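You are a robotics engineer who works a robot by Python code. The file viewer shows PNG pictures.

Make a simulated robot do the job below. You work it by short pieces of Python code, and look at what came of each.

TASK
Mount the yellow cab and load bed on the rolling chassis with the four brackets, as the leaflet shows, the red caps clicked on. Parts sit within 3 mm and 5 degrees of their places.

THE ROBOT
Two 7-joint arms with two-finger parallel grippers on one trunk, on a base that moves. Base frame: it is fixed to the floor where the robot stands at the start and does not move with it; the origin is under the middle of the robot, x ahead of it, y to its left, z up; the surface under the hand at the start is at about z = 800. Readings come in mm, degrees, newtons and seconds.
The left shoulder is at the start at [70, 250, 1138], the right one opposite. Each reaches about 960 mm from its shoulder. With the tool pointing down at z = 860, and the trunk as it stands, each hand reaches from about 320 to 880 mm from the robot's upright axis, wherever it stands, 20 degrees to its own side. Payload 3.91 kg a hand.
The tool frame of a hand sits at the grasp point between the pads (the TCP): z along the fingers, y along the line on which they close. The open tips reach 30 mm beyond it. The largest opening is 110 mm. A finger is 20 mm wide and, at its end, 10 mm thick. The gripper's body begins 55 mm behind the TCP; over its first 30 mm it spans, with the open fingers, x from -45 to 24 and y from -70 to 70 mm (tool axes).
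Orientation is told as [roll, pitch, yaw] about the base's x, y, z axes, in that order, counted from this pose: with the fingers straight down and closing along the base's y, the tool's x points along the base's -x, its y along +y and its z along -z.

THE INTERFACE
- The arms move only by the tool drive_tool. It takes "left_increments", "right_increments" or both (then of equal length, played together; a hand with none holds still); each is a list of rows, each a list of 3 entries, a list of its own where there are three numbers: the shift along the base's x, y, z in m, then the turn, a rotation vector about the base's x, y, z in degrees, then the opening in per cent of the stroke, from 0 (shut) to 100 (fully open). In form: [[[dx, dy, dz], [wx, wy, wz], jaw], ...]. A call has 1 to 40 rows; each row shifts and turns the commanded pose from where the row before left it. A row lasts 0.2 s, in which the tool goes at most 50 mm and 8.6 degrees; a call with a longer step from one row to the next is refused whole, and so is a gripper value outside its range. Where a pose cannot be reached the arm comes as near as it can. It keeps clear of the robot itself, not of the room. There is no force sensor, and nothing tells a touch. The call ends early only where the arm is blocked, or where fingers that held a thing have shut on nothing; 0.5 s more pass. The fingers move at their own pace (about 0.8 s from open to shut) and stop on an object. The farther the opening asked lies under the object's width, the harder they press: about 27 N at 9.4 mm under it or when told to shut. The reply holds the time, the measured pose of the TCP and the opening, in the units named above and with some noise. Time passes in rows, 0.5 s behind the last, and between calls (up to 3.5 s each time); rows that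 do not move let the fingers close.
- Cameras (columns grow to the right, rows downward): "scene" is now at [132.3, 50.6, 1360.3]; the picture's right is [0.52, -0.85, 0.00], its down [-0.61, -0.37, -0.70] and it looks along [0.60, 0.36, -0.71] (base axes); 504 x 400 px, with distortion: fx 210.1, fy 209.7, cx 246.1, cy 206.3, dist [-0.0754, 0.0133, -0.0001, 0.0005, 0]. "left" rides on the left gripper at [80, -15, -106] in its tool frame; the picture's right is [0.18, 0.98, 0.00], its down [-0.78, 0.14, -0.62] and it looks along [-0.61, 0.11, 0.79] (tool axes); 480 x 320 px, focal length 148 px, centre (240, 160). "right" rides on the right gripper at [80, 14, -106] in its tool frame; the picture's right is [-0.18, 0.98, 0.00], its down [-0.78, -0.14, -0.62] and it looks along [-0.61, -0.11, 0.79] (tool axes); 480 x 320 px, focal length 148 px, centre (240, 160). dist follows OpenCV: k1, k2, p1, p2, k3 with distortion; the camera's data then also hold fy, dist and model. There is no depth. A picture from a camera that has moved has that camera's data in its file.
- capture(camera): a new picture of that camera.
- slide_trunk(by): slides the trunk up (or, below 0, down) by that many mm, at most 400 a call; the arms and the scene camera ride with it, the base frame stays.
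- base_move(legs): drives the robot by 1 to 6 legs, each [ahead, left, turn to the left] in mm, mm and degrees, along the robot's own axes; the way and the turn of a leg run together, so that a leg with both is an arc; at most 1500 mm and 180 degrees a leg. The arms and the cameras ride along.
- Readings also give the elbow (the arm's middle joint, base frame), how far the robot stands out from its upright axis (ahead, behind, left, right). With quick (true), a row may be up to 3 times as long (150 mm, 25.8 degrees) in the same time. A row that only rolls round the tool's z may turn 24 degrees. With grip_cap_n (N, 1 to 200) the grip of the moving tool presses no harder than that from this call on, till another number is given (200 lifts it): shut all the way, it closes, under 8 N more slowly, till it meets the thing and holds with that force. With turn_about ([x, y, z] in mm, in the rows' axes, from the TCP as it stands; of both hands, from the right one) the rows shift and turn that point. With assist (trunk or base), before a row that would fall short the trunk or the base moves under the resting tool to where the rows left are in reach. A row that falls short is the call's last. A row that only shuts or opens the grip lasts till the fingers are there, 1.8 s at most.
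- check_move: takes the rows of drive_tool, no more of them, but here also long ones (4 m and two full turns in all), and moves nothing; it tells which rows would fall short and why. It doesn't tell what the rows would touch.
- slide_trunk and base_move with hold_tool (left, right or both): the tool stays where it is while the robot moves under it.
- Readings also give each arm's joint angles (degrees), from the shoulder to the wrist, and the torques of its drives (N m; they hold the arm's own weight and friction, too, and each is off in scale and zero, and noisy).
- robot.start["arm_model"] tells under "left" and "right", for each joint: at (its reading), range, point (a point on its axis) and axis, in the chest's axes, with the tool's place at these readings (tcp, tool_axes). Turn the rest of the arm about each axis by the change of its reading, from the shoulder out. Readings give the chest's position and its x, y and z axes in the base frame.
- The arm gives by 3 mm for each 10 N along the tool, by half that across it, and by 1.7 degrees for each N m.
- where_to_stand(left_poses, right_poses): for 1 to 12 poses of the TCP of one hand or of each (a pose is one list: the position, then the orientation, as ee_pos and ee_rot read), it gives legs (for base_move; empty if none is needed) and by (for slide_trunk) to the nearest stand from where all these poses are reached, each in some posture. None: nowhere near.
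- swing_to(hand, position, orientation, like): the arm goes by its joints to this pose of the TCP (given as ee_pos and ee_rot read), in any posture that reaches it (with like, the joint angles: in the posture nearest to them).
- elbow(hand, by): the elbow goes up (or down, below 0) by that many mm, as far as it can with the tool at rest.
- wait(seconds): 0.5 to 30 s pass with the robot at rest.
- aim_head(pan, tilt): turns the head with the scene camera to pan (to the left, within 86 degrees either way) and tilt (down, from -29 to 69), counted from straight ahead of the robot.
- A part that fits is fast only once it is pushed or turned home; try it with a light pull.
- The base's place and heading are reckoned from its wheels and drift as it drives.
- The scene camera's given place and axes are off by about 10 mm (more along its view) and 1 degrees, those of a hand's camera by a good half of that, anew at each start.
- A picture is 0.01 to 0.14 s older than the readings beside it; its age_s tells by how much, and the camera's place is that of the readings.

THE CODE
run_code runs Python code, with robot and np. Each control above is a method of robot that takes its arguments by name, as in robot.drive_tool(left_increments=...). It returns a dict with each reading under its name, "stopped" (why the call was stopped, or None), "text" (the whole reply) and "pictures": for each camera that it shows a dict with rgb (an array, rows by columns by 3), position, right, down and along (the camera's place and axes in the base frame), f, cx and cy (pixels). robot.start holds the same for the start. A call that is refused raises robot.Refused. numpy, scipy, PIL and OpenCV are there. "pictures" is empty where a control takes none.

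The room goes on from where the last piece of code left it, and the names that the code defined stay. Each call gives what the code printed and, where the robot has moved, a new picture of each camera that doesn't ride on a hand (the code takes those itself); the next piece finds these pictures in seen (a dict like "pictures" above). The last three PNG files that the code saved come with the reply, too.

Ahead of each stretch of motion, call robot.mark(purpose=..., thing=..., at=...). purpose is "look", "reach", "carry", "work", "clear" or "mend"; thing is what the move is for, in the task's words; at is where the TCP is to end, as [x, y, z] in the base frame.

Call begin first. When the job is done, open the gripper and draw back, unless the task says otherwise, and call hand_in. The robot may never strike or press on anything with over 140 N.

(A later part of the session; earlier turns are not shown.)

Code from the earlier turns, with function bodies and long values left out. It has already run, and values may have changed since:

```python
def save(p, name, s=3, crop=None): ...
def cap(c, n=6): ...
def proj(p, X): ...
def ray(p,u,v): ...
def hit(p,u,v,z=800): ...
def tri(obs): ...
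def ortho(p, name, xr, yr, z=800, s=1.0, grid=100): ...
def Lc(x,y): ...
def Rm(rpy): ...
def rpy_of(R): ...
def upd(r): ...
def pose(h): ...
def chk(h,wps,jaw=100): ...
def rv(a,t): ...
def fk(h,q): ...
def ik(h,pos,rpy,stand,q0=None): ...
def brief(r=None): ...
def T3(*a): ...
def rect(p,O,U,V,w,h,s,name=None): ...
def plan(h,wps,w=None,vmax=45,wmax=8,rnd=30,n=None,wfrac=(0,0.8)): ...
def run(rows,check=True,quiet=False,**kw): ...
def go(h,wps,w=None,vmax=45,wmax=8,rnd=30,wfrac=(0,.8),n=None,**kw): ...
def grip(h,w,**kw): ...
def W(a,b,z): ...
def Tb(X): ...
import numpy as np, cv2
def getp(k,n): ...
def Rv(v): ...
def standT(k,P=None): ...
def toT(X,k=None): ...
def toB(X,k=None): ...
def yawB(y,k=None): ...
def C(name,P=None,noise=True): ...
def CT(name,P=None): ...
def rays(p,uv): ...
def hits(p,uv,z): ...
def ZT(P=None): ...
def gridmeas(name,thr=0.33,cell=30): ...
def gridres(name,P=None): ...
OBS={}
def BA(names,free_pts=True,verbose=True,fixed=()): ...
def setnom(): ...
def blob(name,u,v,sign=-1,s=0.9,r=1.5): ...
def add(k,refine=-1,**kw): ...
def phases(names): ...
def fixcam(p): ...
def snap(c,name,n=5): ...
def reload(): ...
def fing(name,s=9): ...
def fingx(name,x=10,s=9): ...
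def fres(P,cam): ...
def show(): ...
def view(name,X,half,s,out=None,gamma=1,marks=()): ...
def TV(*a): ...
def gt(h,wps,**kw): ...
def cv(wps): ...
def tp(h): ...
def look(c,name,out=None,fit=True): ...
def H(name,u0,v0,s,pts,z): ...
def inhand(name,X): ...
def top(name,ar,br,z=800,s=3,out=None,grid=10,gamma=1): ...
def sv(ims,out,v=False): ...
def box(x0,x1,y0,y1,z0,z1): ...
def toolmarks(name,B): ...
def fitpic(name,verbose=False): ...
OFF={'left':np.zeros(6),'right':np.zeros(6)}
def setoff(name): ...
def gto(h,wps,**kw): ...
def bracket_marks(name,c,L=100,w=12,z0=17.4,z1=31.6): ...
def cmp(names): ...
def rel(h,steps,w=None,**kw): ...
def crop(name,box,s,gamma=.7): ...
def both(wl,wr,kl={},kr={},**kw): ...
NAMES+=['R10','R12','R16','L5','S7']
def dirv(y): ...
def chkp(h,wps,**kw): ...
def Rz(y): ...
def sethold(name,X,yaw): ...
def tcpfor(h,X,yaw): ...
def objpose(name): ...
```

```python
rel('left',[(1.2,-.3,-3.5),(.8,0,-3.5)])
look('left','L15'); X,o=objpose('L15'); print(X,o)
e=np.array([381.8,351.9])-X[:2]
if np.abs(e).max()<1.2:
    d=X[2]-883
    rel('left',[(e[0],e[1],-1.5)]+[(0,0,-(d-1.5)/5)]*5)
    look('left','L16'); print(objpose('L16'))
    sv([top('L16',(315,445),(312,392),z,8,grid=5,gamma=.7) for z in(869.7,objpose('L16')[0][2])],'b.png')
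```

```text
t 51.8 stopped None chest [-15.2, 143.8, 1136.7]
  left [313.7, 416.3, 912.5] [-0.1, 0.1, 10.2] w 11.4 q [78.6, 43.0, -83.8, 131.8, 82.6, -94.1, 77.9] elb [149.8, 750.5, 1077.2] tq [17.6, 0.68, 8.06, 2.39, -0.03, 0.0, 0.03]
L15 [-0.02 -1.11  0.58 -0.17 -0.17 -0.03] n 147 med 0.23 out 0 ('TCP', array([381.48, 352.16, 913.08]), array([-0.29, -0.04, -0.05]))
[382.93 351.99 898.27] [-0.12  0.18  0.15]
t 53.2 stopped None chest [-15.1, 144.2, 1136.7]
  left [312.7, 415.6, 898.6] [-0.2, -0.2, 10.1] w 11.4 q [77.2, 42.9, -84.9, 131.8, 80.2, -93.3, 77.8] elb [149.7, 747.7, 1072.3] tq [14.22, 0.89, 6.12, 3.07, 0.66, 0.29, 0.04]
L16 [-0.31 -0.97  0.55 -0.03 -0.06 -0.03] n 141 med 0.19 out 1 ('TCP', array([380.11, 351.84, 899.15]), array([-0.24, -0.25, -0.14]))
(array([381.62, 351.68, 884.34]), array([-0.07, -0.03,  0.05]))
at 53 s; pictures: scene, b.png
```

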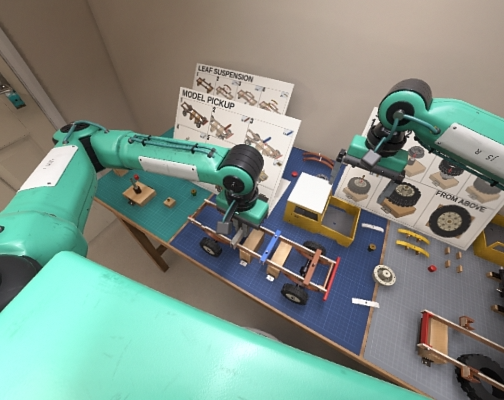

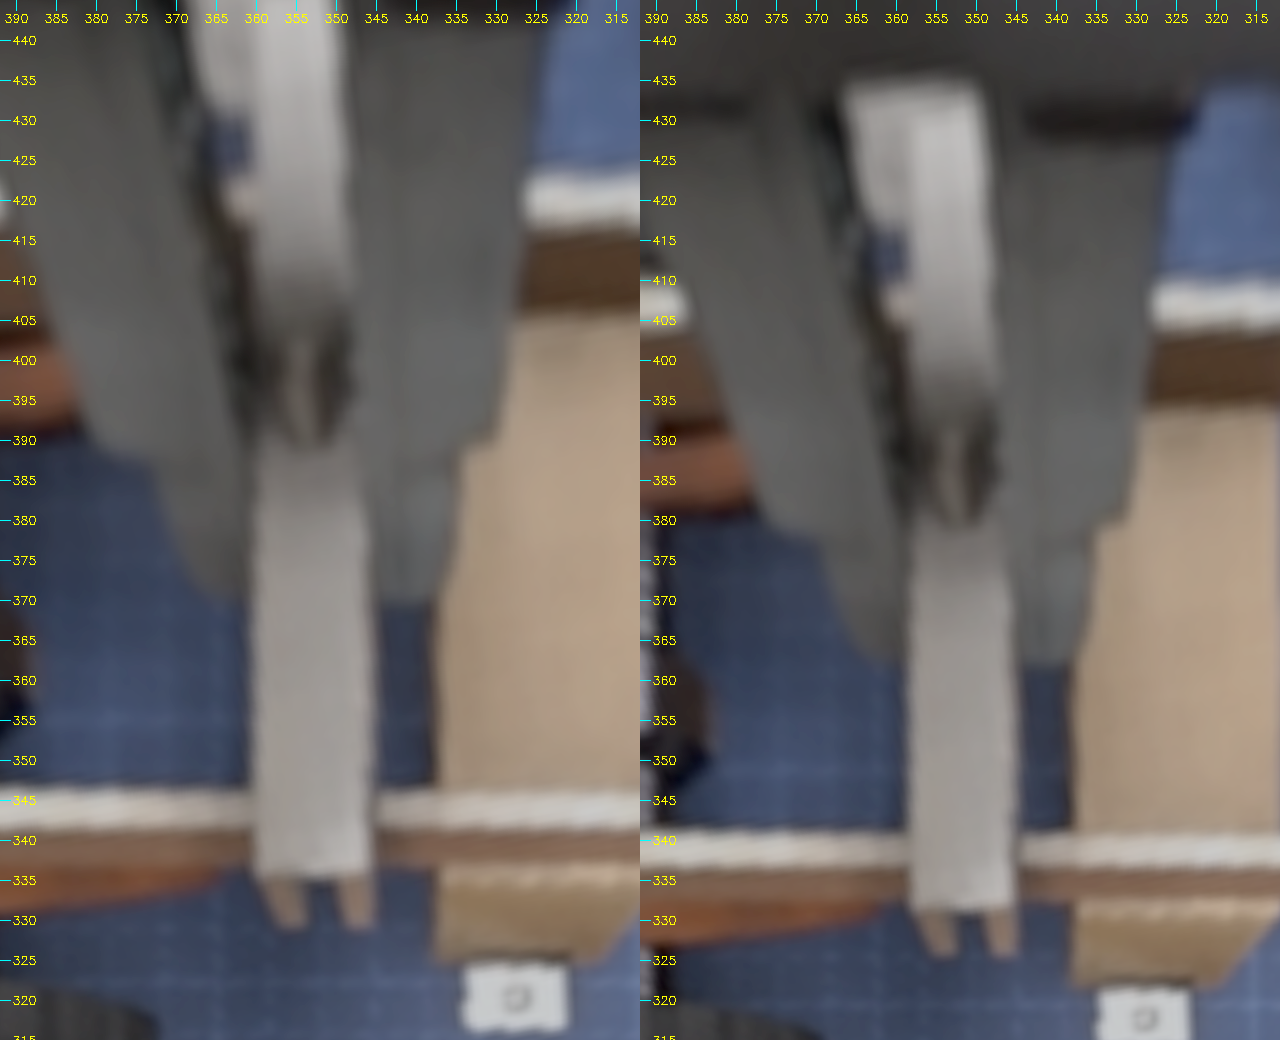

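```python
robot.mark(purpose='clear',thing='grey bracket',at=list(toB([381,352,960])))
grip('left',26)
robot.mark(purpose='reach',thing='second grey bracket',at=list(toB([617,840.5,839])))
r=gto('left',[(380.5,352,965,0),(470,815,970,-30),(600,848,945,-45),(617,842,884,-46.8)],rnd=40)
look('left','L17','a.png'); look('scene','S11')
sv([top(k,(560,680),(780,900),823.5,8,grid=10,gamma=.7) for k in('L17','L5')],'b.png')
save(S11,'c.png',6,(60,40,260,220))
```

```text
t 53.8 stopped None chest [-15.3, 143.8, 1136.6]
  left [312.8, 414.4, 897.2] [-0.2, -0.1, 10.1] w 26.2 q [77.0, 42.9, -85.0, 131.9, 80.0, -93.2, 77.9] elb [148.9, 748.5, 1070.9] tq [17.57, 1.63, 8.82, 2.27, 0.17, -0.09, 0.05]
t 58.4 stopped None chest [-15.1, 146.0, 1137.9]
  left [458.2, 938.7, 882.6] [-0.3, -0.2, -36.4] w 26.2 q [80.2, 47.0, -78.9, 42.8, 82.8, -87.7, -61.6] elb [127.0, 761.8, 1093.1] tq [24.51, 3.35, 6.83, 2.11, 0.01, -0.22, 0.11]
L17 [-1.05  1.01  0.23 -0.02  0.03 -0.06] n 160 med 0.12 out 1 ('TCP', array([615.73, 842.91, 882.83]), array([ -0.33,  -0.18, -46.68]))
S11 [ 0.05 -0.15 -0.16  0.04 -0.03  0.01] n 171 med 0.21 out 0
at 58 s; pictures: scene, a.png, b.png, c.png
```

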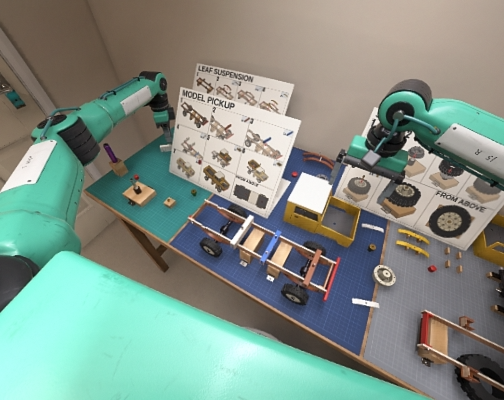

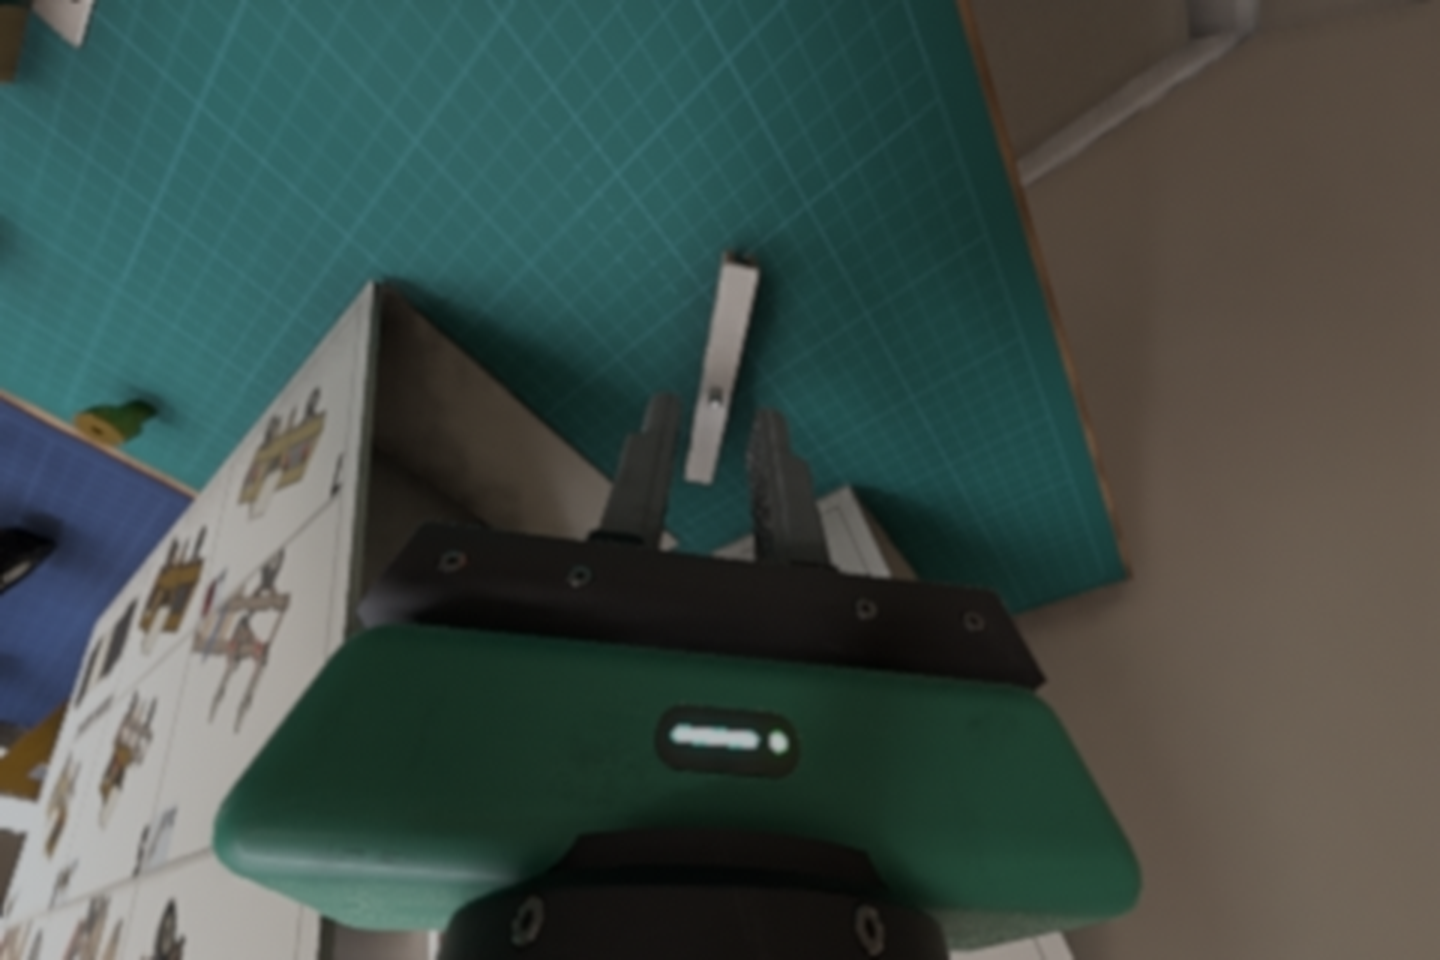

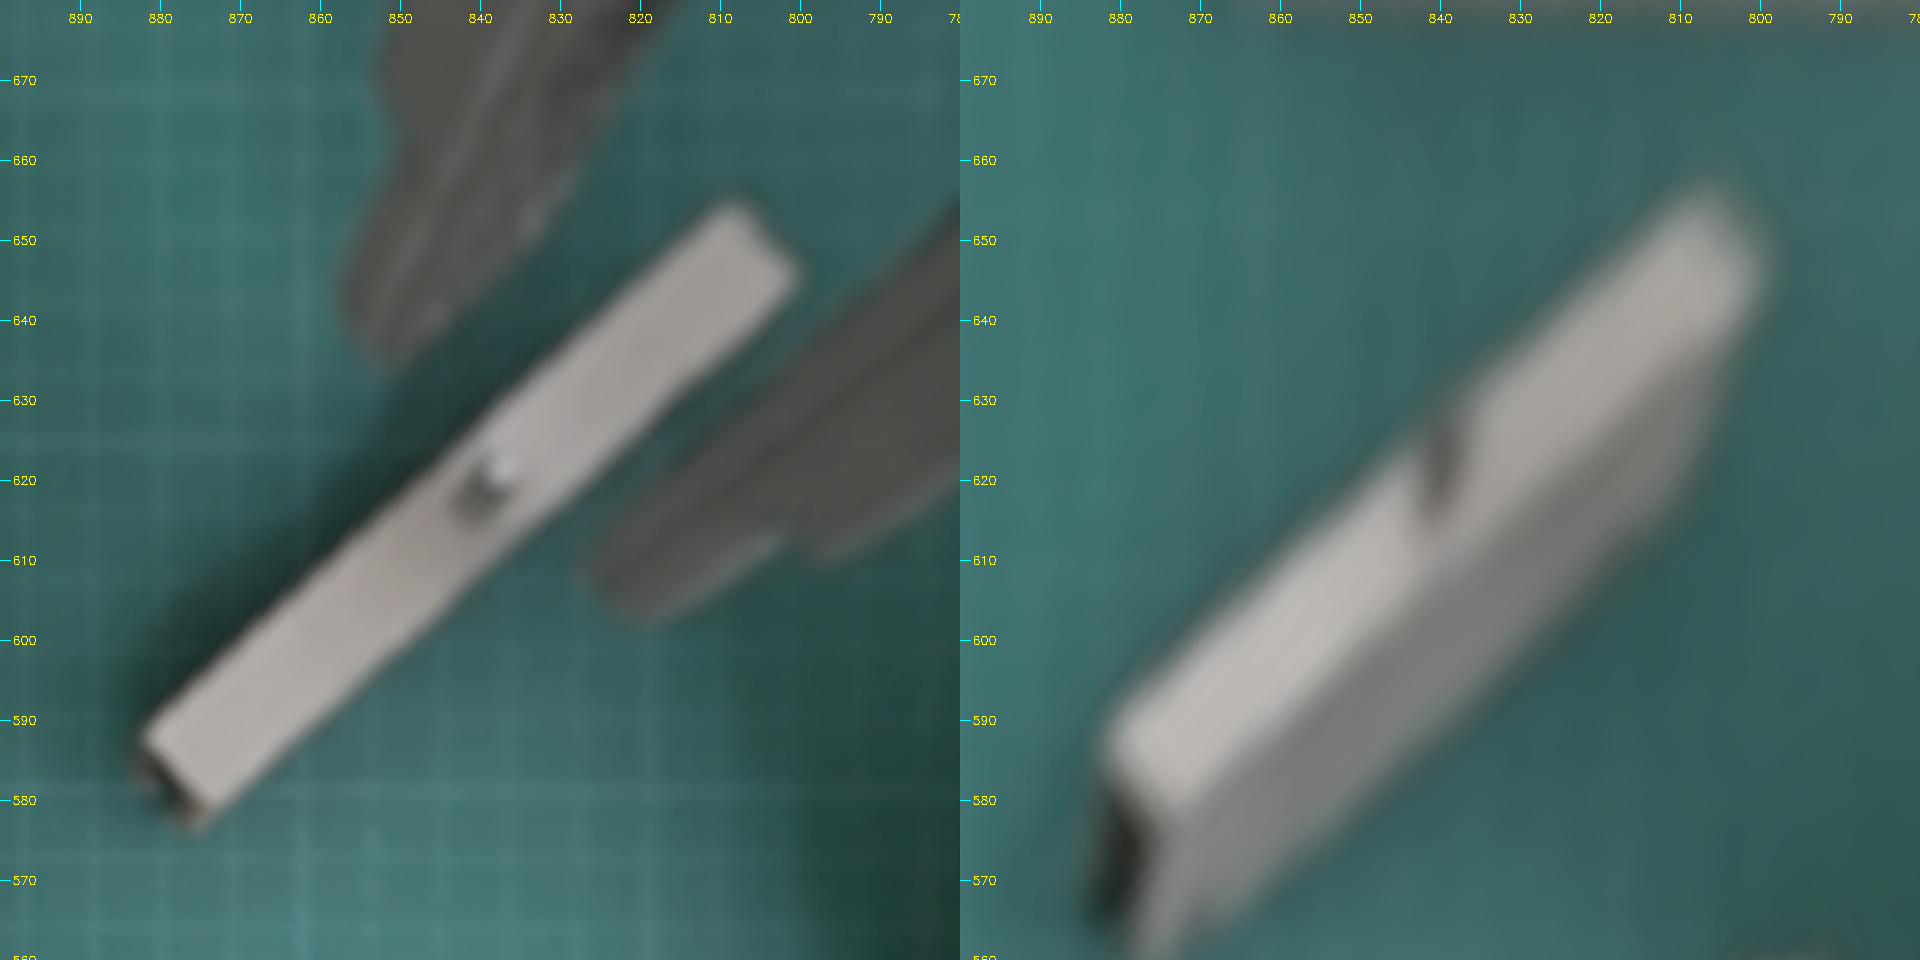

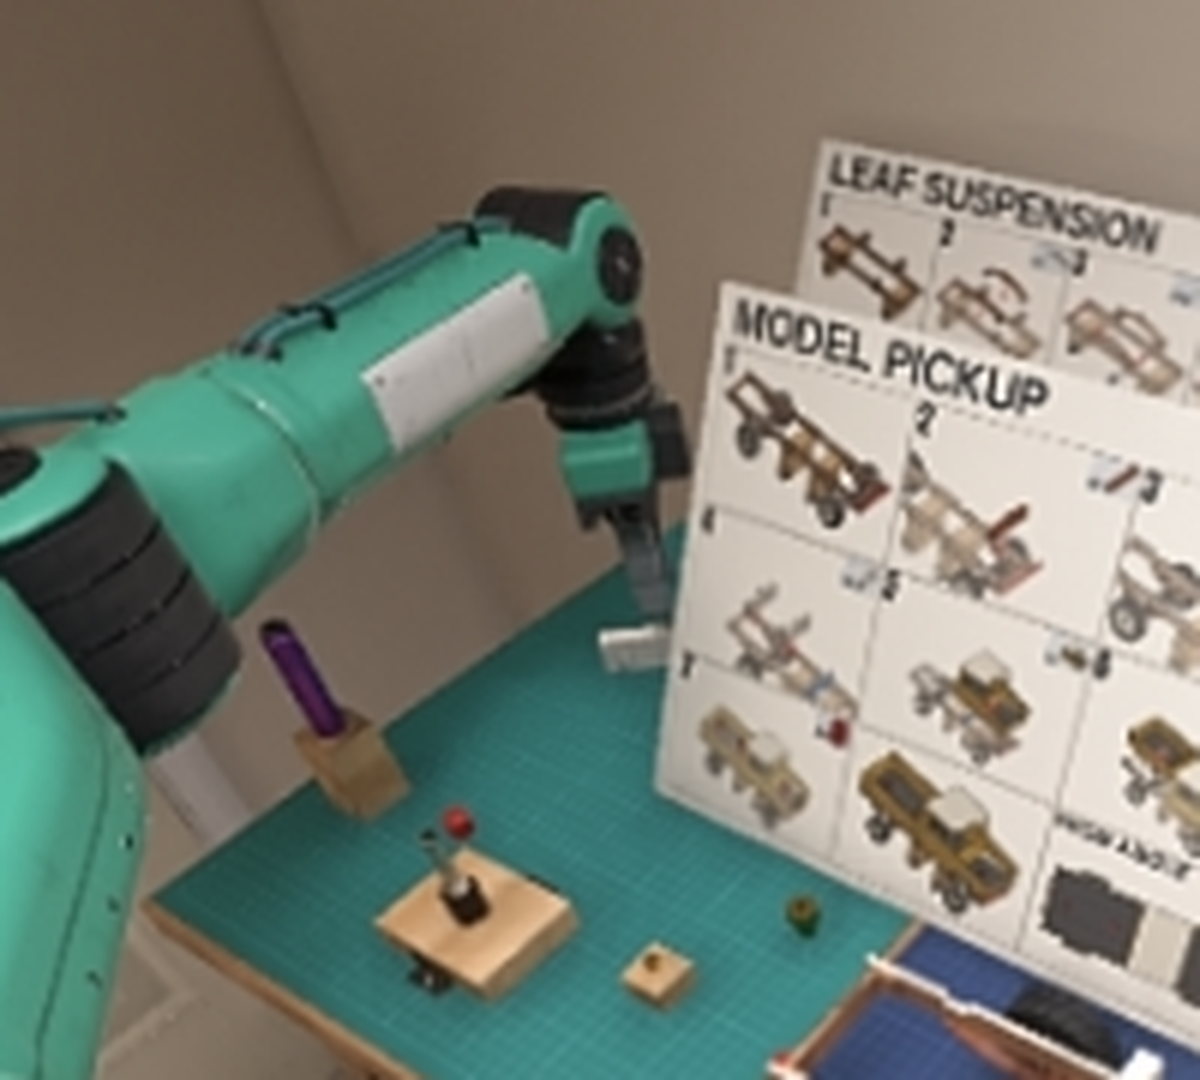

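```python
setoff('L17')
gto('left',[(616.8,841,839,-47.6)],vmax=18)
grip('left',0)
look('left','L18')
def otop(name,X,yaw,L=65,Wd=30,s=9,gamma=.7,out=None):
    """top view in an object's frame, ticks relative to X"""
    d=dirv(yaw); n_=dirv(yaw+90); im=np.ascontiguousarray(rect(C(name),np.array(X,float)+L*d+Wd*n_,-n_,-d,2*Wd,2*L,s)); im=np.clip(255*(im/255.)**gamma,0,255).astype(np.uint8)
    g=5 if s>=7 else 10
    for x in np.arange(-(L//g)*g,L,g): r=int(round((L-x)*s)); cv2.line(im,(0,r),(10,r),(0,255,255),1); cv2.putText(im,'%d'%x,(12,r+4),0,.4,(255,255,0),1)
    for y in np.arange(-(Wd//g)*g,Wd,g): c=int(round((Wd-y)*s)); cv2.line(im,(c,0),(c,10),(0,255,255),1); cv2.putText(im,'%d'%y,(c-8,22),0,.4,(255,255,0),1)
    return im
def outline(im,L,Wd,s,l,w):
    for x in(-l,l):
        for y in(-w,w): cv2.circle(im,(int(round((Wd-y)*s)),int(round((L-x)*s))),2,(0,255,0),-1)
    return im
sv([outline(otop(k,[616.8,841,823.5],-47.6),65,30,9,50,6) for k in('L17','L18')],'b.png')
top('L16',(330,435),(420,515),869.7,10,'c.png',grid=5,gamma=.8);
```

```text
t 59.6 stopped None chest [-15.1, 146.1, 1137.9]
  left [459.2, 939.2, 837.5] [0.2, 0.2, -37.4] w 26.2 q [76.5, 45.5, -78.3, 40.5, 82.1, -83.9, -63.4] elb [135.3, 757.6, 1073.5] tq [24.93, 3.32, 6.74, 1.99, 0.01, -0.12, 0.06]
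t 60.2 stopped None chest [-15.1, 146.1, 1137.9]
  left [459.8, 937.4, 838.6] [0.3, 0.1, -37.5] w 11.2 q [76.4, 45.8, -78.2, 41.1, 82.0, -83.8, -63.1] elb [131.9, 756.7, 1071.4] tq [24.93, 3.77, 6.56, 1.66, 0.1, -0.17, 0.05]
L18 [-1.33  1.35  1.21 -0.12 -0.01 -0.03] n 128 med 0.10 out 0 ('TCP', array([616.85, 841.73, 839.81]), array([  0.21,   0.02, -47.75]))
at 60 s; pictures: scene, b.png, c.png
```

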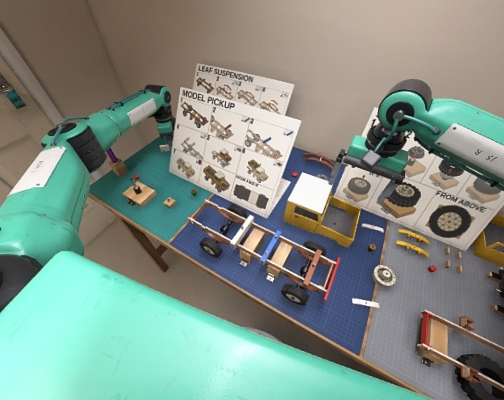

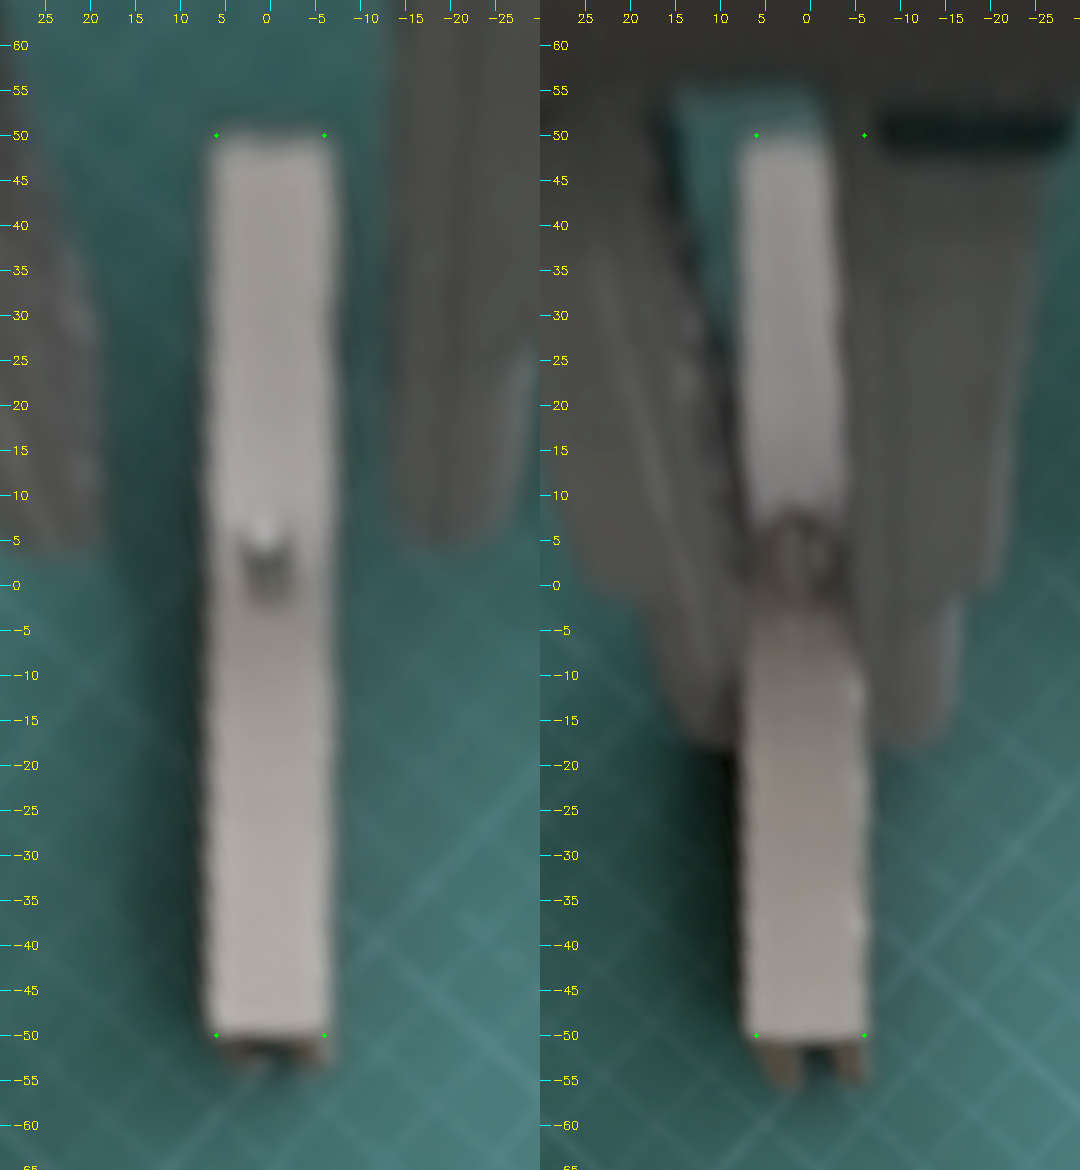

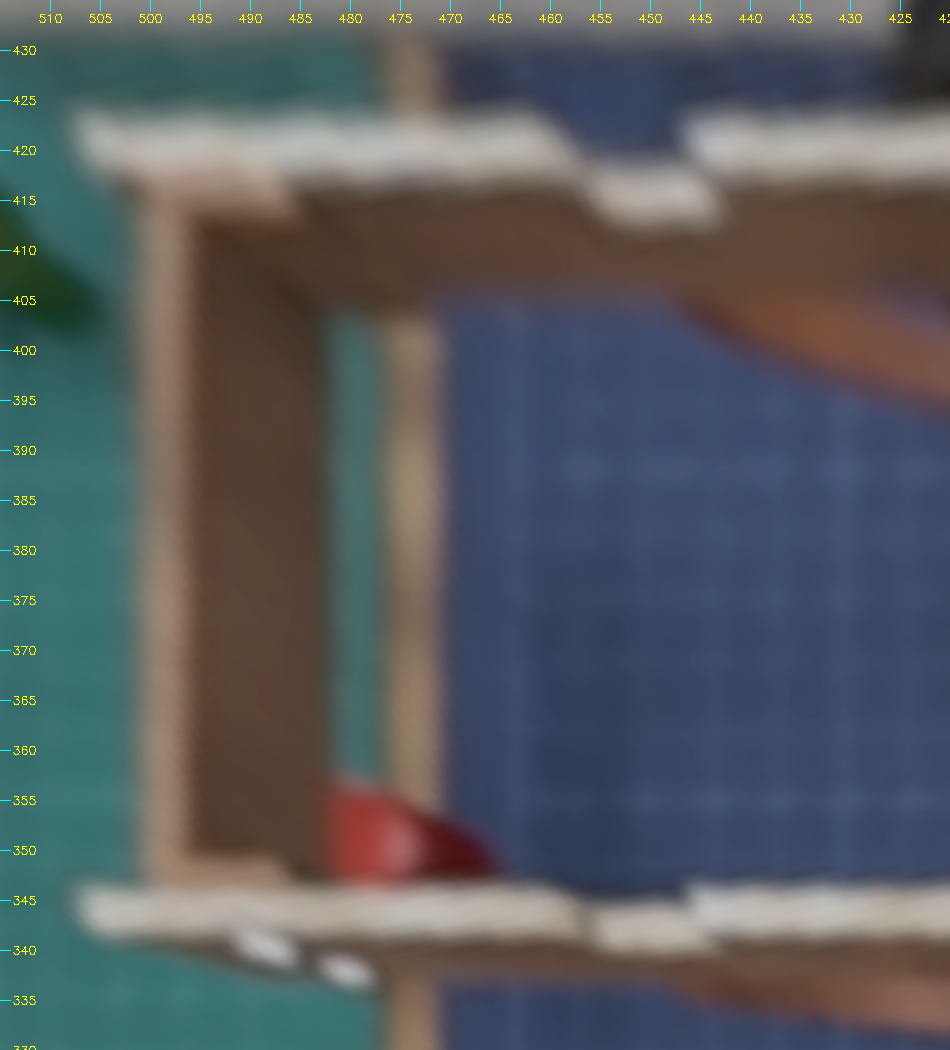

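```python
sethold('L18',np.array([616.8,841,823.5])-.3*dirv(-47.6)+.8*dirv(42.4),-47.5); OFF['left'][:]=[0,-.5,.6,0,0,0]
robot.mark(purpose='carry',thing='second grey bracket',at=list(toB(tcpfor('left',[381.8,451.9,884.5],0)[:3])))
r=gto('left',[(612,846,910,-47),(590,848,960,-45),(460,805,970,-30),tcpfor('left',[381.8,451.9,950],0),tcpfor('left',[381.8,451.9,902],0)],rnd=35)
look('left','L19','a.png'); X,o=objpose('L19'); print(X,o)
sv([otop('L19',[381.8,451.9,869.7],0),outline(otop('L19',X,o[2]),65,30,9,50,6)],'b.png')
```

```text
t 64.6 stopped None chest [-15.0, 146.0, 1138.6]
  left [294.9, 514.1, 918.1] [0.4, 0.2, 10.1] w 11.3 q [77.4, 58.9, -81.0, 131.8, 83.8, -93.4, 61.8] elb [48.1, 790.9, 1087.9] tq [15.26, 2.35, 8.37, 2.17, 0.02, -0.05, 0.05]
L19 [ 0.07  0.06  0.15 -0.09 -0.   -0.08] n 164 med 0.15 out 6 ('TCP', array([380.62, 452.88, 918.25]), array([ 0.32,  0.21, -0.2 ]))
[380.76 453.18 901.94] [0.11 0.19 0.05]
at 65 s; pictures: scene, a.png, b.png
```

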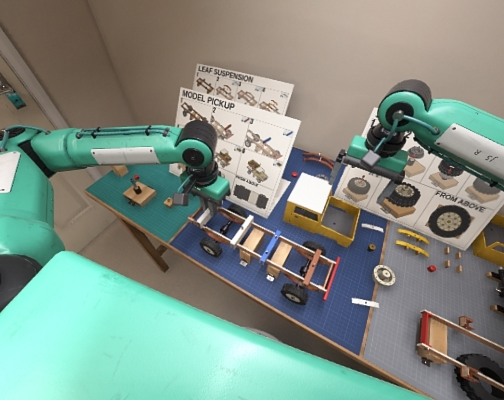

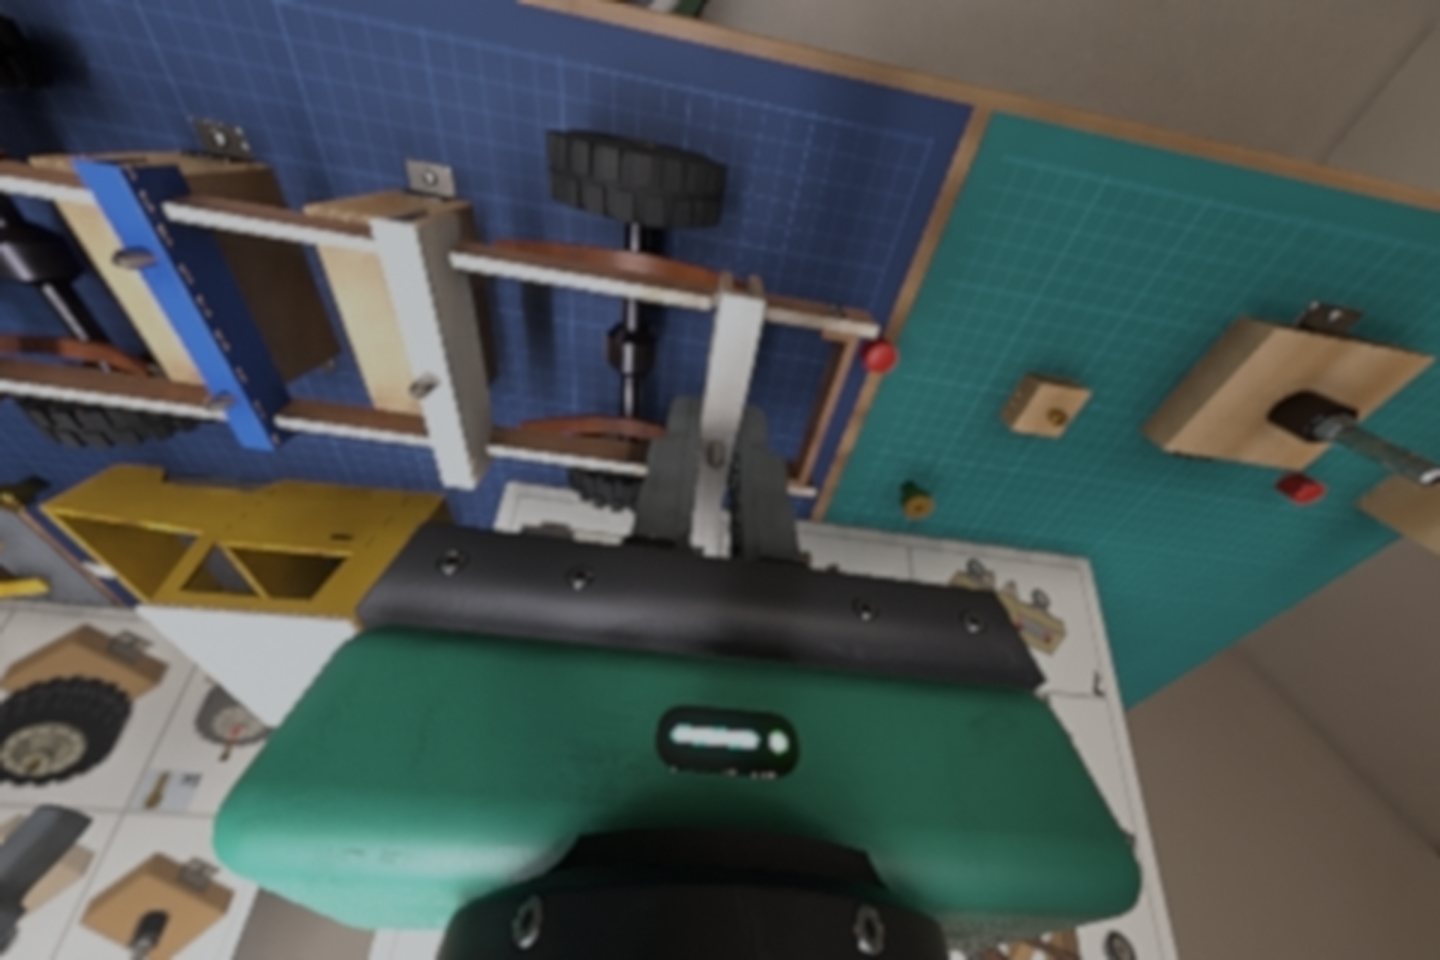

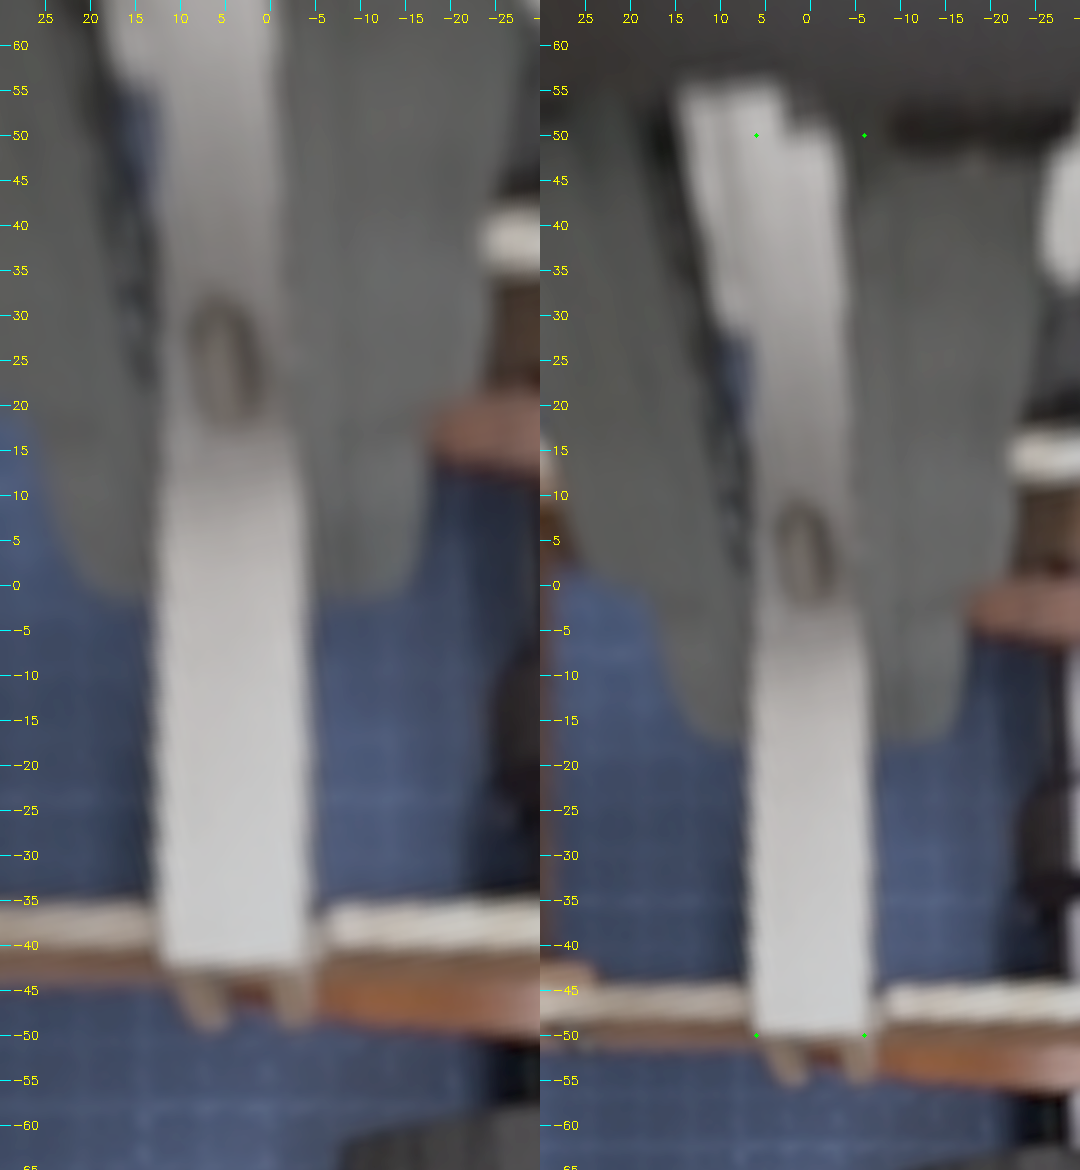

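```python
rel('left',[(.5,-.7,-1.5),(.4,-.5,-1.5)])
look('left','L20'); X,o=objpose('L20'); print(X,o)
e=np.array([381.8,451.9])-X[:2]
if np.abs(e).max()<1.2:
    d=X[2]-882.5
    rel('left',[(e[0],e[1],-1.5)]+[(0,0,-(d-1.5)/5)]*5)
    look('left','L21'); X,o=objpose('L21'); print(X,o)
    sv([otop('L21',[381.8,451.9,869.7],0),outline(otop('L21',X,o[2]),65,30,9,50,6)],'b.png')
# cab measurements
for k,v in {'near-rear':[('R16',1093,141),('R1',972,253),('R0',1310,32),('S7',860,601)],'near-front':[('R16',822,211),('R1',795,263),('R0',1061,137),('S7',968,640),('L19',133,605)],
 'far-front':[('R16',840,468),('R1',786,452),('R0',1053,369),('L19',275,725)],'far-rear':[('R16',1028,434),('R0',1236,310),('S7',906,517)],
 'hood nf':[('R16',597,250),('R0',817,212),('R1',622,252),('L19',42,508)],'hood ff':[('R16',668,446),('R0',864,388),('R2',1301,219)]}.items():
    print(k,TV(*[(n_,0,0,3,u,v_) for n_,u,v_ in v]))
add('cabhole',R16=(724,320),S7=(1005,668)); print(tri([(C(o[0]),o[1],o[2]) for o in OBS['cabhole'] if o[0] in NAMES]))
sv([top('R16',(505,670),(75,305),z,4.2,grid=10,gamma=.8) for z in(800.5,898)],'a.png')
```

```text
t 65.3 stopped None chest [-15.0, 146.0, 1138.6]
  left [295.8, 513.6, 915.0] [0.4, 0.3, 10.1] w 11.3 q [77.1, 58.7, -81.2, 131.8, 83.4, -93.2, 61.9] elb [48.6, 790.4, 1091.7] tq [15.38, 1.71, 8.31, 2.04, -0.03, -0.07, 0.05]
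L20 [-0.25 -0.62  0.56 -0.05 -0.1  -0.1 ] n 160 med 0.16 out 4 ('TCP', array([380.99, 451.62, 915.56]), array([ 0.34,  0.21, -0.22]))
[381.13 451.93 899.25] [0.13 0.19 0.03]
t 66.8 stopped None chest [-14.8, 146.5, 1138.6]
  left [297.3, 513.5, 899.8] [0.5, -0.1, 10.0] w 11.3 q [75.5, 58.5, -82.1, 131.5, 80.9, -92.0, 61.9] elb [46.9, 789.6, 1085.3] tq [14.5, 1.69, 7.41, 3.89, 0.81, -0.22, 0.13]
L21 [-1.14 -0.56  0.5  -0.08  0.08 -0.01] n 156 med 0.16 out 4 ('TCP', array([381.58, 451.46, 900.3 ]), array([ 0.43, -0.01, -0.23]))
[381.79 451.8  883.98] [ 0.23 -0.03  0.02]
near-rear (array([519.56, 291.11, 893.47]), [array([-0.3,  0.1]), array([0.6, 0.2]), array([-0.9, -0.3]), array([ 0.1, -0.2])])
near-front (array([521.83, 189.31, 898.34]), [array([-0.6, -0.5]), array([-0.1, -0.3]), array([0. , 0.8]), array([-0.3,  0.1]), array([0.1, 0.5])])
far-front (array([653.02, 195.77, 896.58]), [array([ 0.8, -0. ]), array([0.2, 0.3]), array([-0.3,  0.4]), array([-0.6, -0.7])])
far-rear (array([648.57, 295.21, 897.14]), [array([ 0.1, -0.1]), array([-0.6, -0.3]), array([ 0. , -0.4])])
hood nf (array([526.  ,  81.28, 838.19]), [array([-0.6, -0.9]), array([1.5, 2.6]), array([-0. , -0.6]), array([-1.4, -1.6])])
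hood ff (array([655.09,  87.16, 840.97]), [array([0. , 0.3]), array([0.1, 0.1]), array([-0.2, -0.5])])
(array([589.67, 140.22, 800.22]), [array([-0.2, -0. ]), array([-0.1, -0.2]), array([ 0. , -0.1]), array([ 0. , -0.1]), array([-0.1, -0. ]), array([-0.,  0.]), array([-0.2, -0. ])])
at 67 s; pictures: scene, b.png, a.png
```

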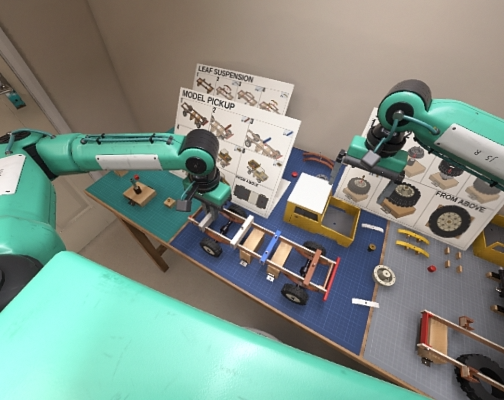

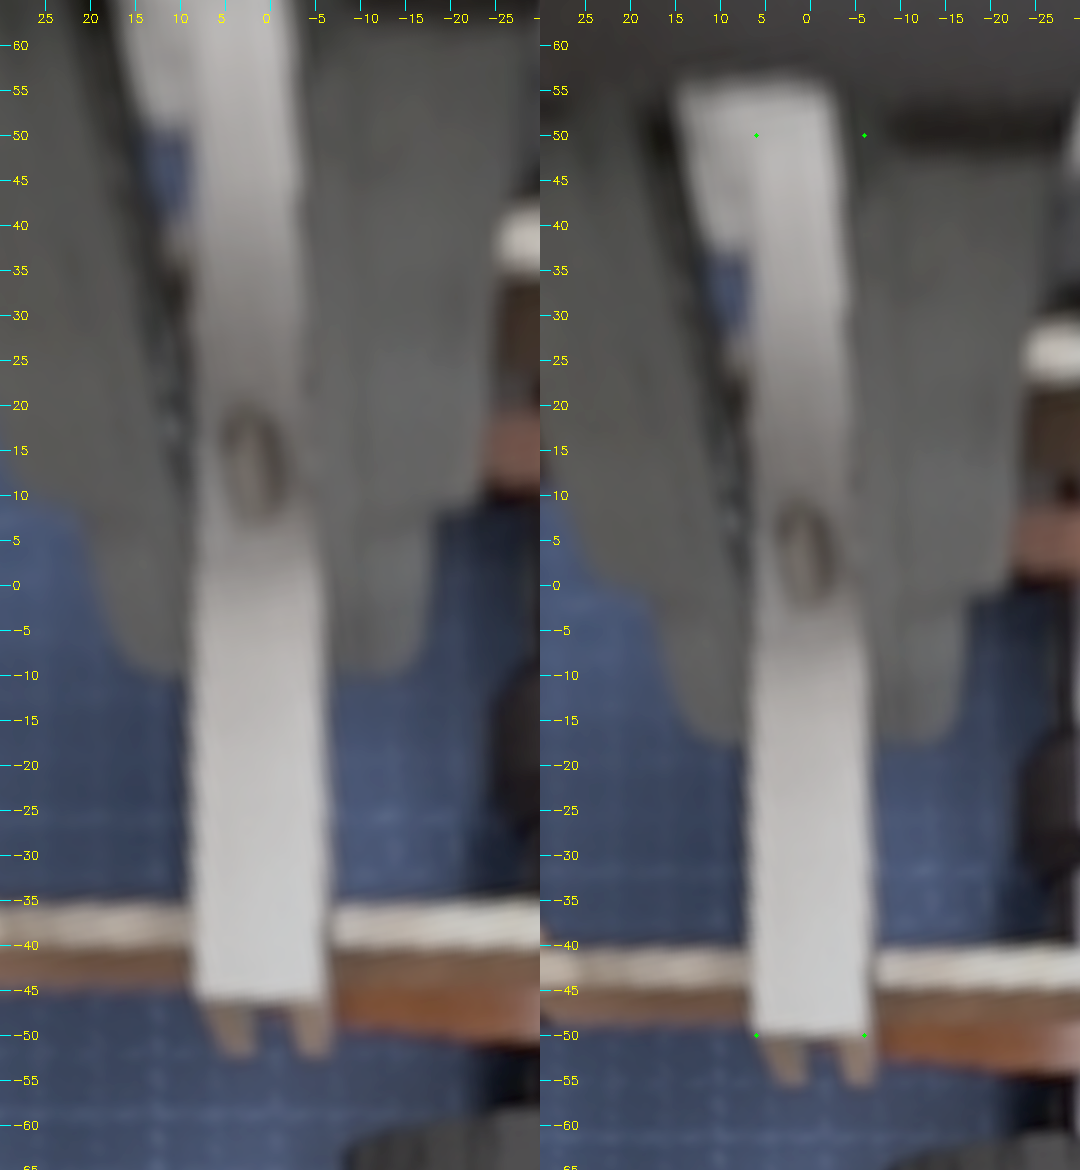

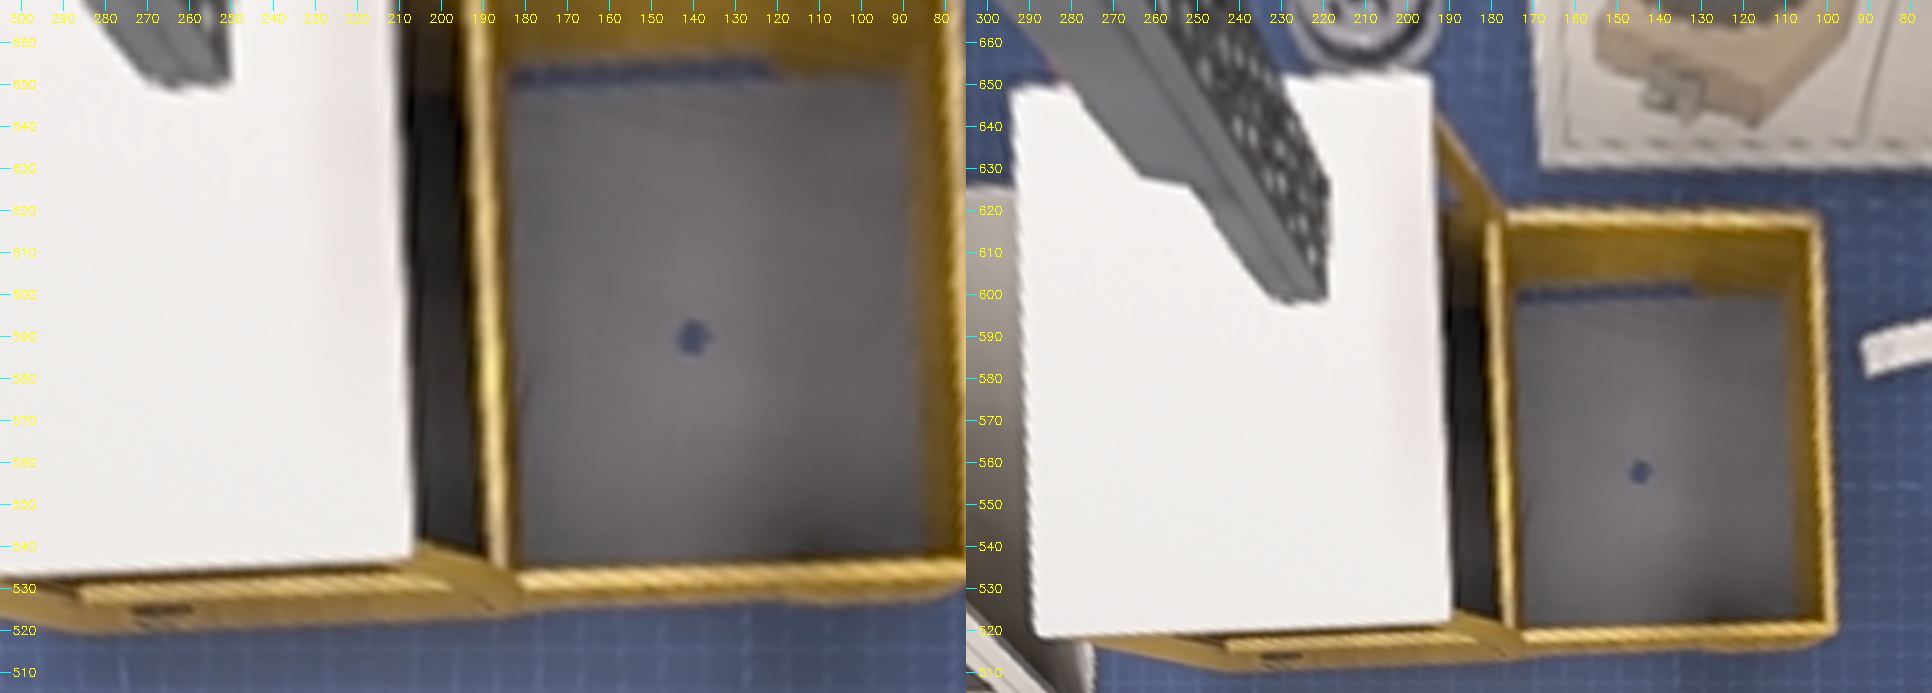

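```python
sv([view('L4',[585,240,850],45,10,gamma=.6),view('S7',[585,190,850],45,10,gamma=.6)],'a.png')
sv([view('R7',[585,170,850],60,8,gamma=.6),view('S1',[585,190,850],48,10,gamma=.6)],'b.png')
d=dirv(92.2); O=np.array([518.6,288.7,0])+dirv(2.2)*1
ims=[]
for k in('L19','S7','L0'):
    im=np.ascontiguousarray(rect(C(k),O+d*15+[0,0,905],-d,[0,0,-1],235,115,5)); im=np.clip(255*(im/255.)**.7,0,255).astype(np.uint8)
    for x in (15,114): cv2.line(im,(x*5,0),(x*5,575),(0,255,0),1)
    ims.append(im)
sv(ims[:2],'c.png',True)
```

```text
at 67 s; pictures: a.png, b.png, c.png
```

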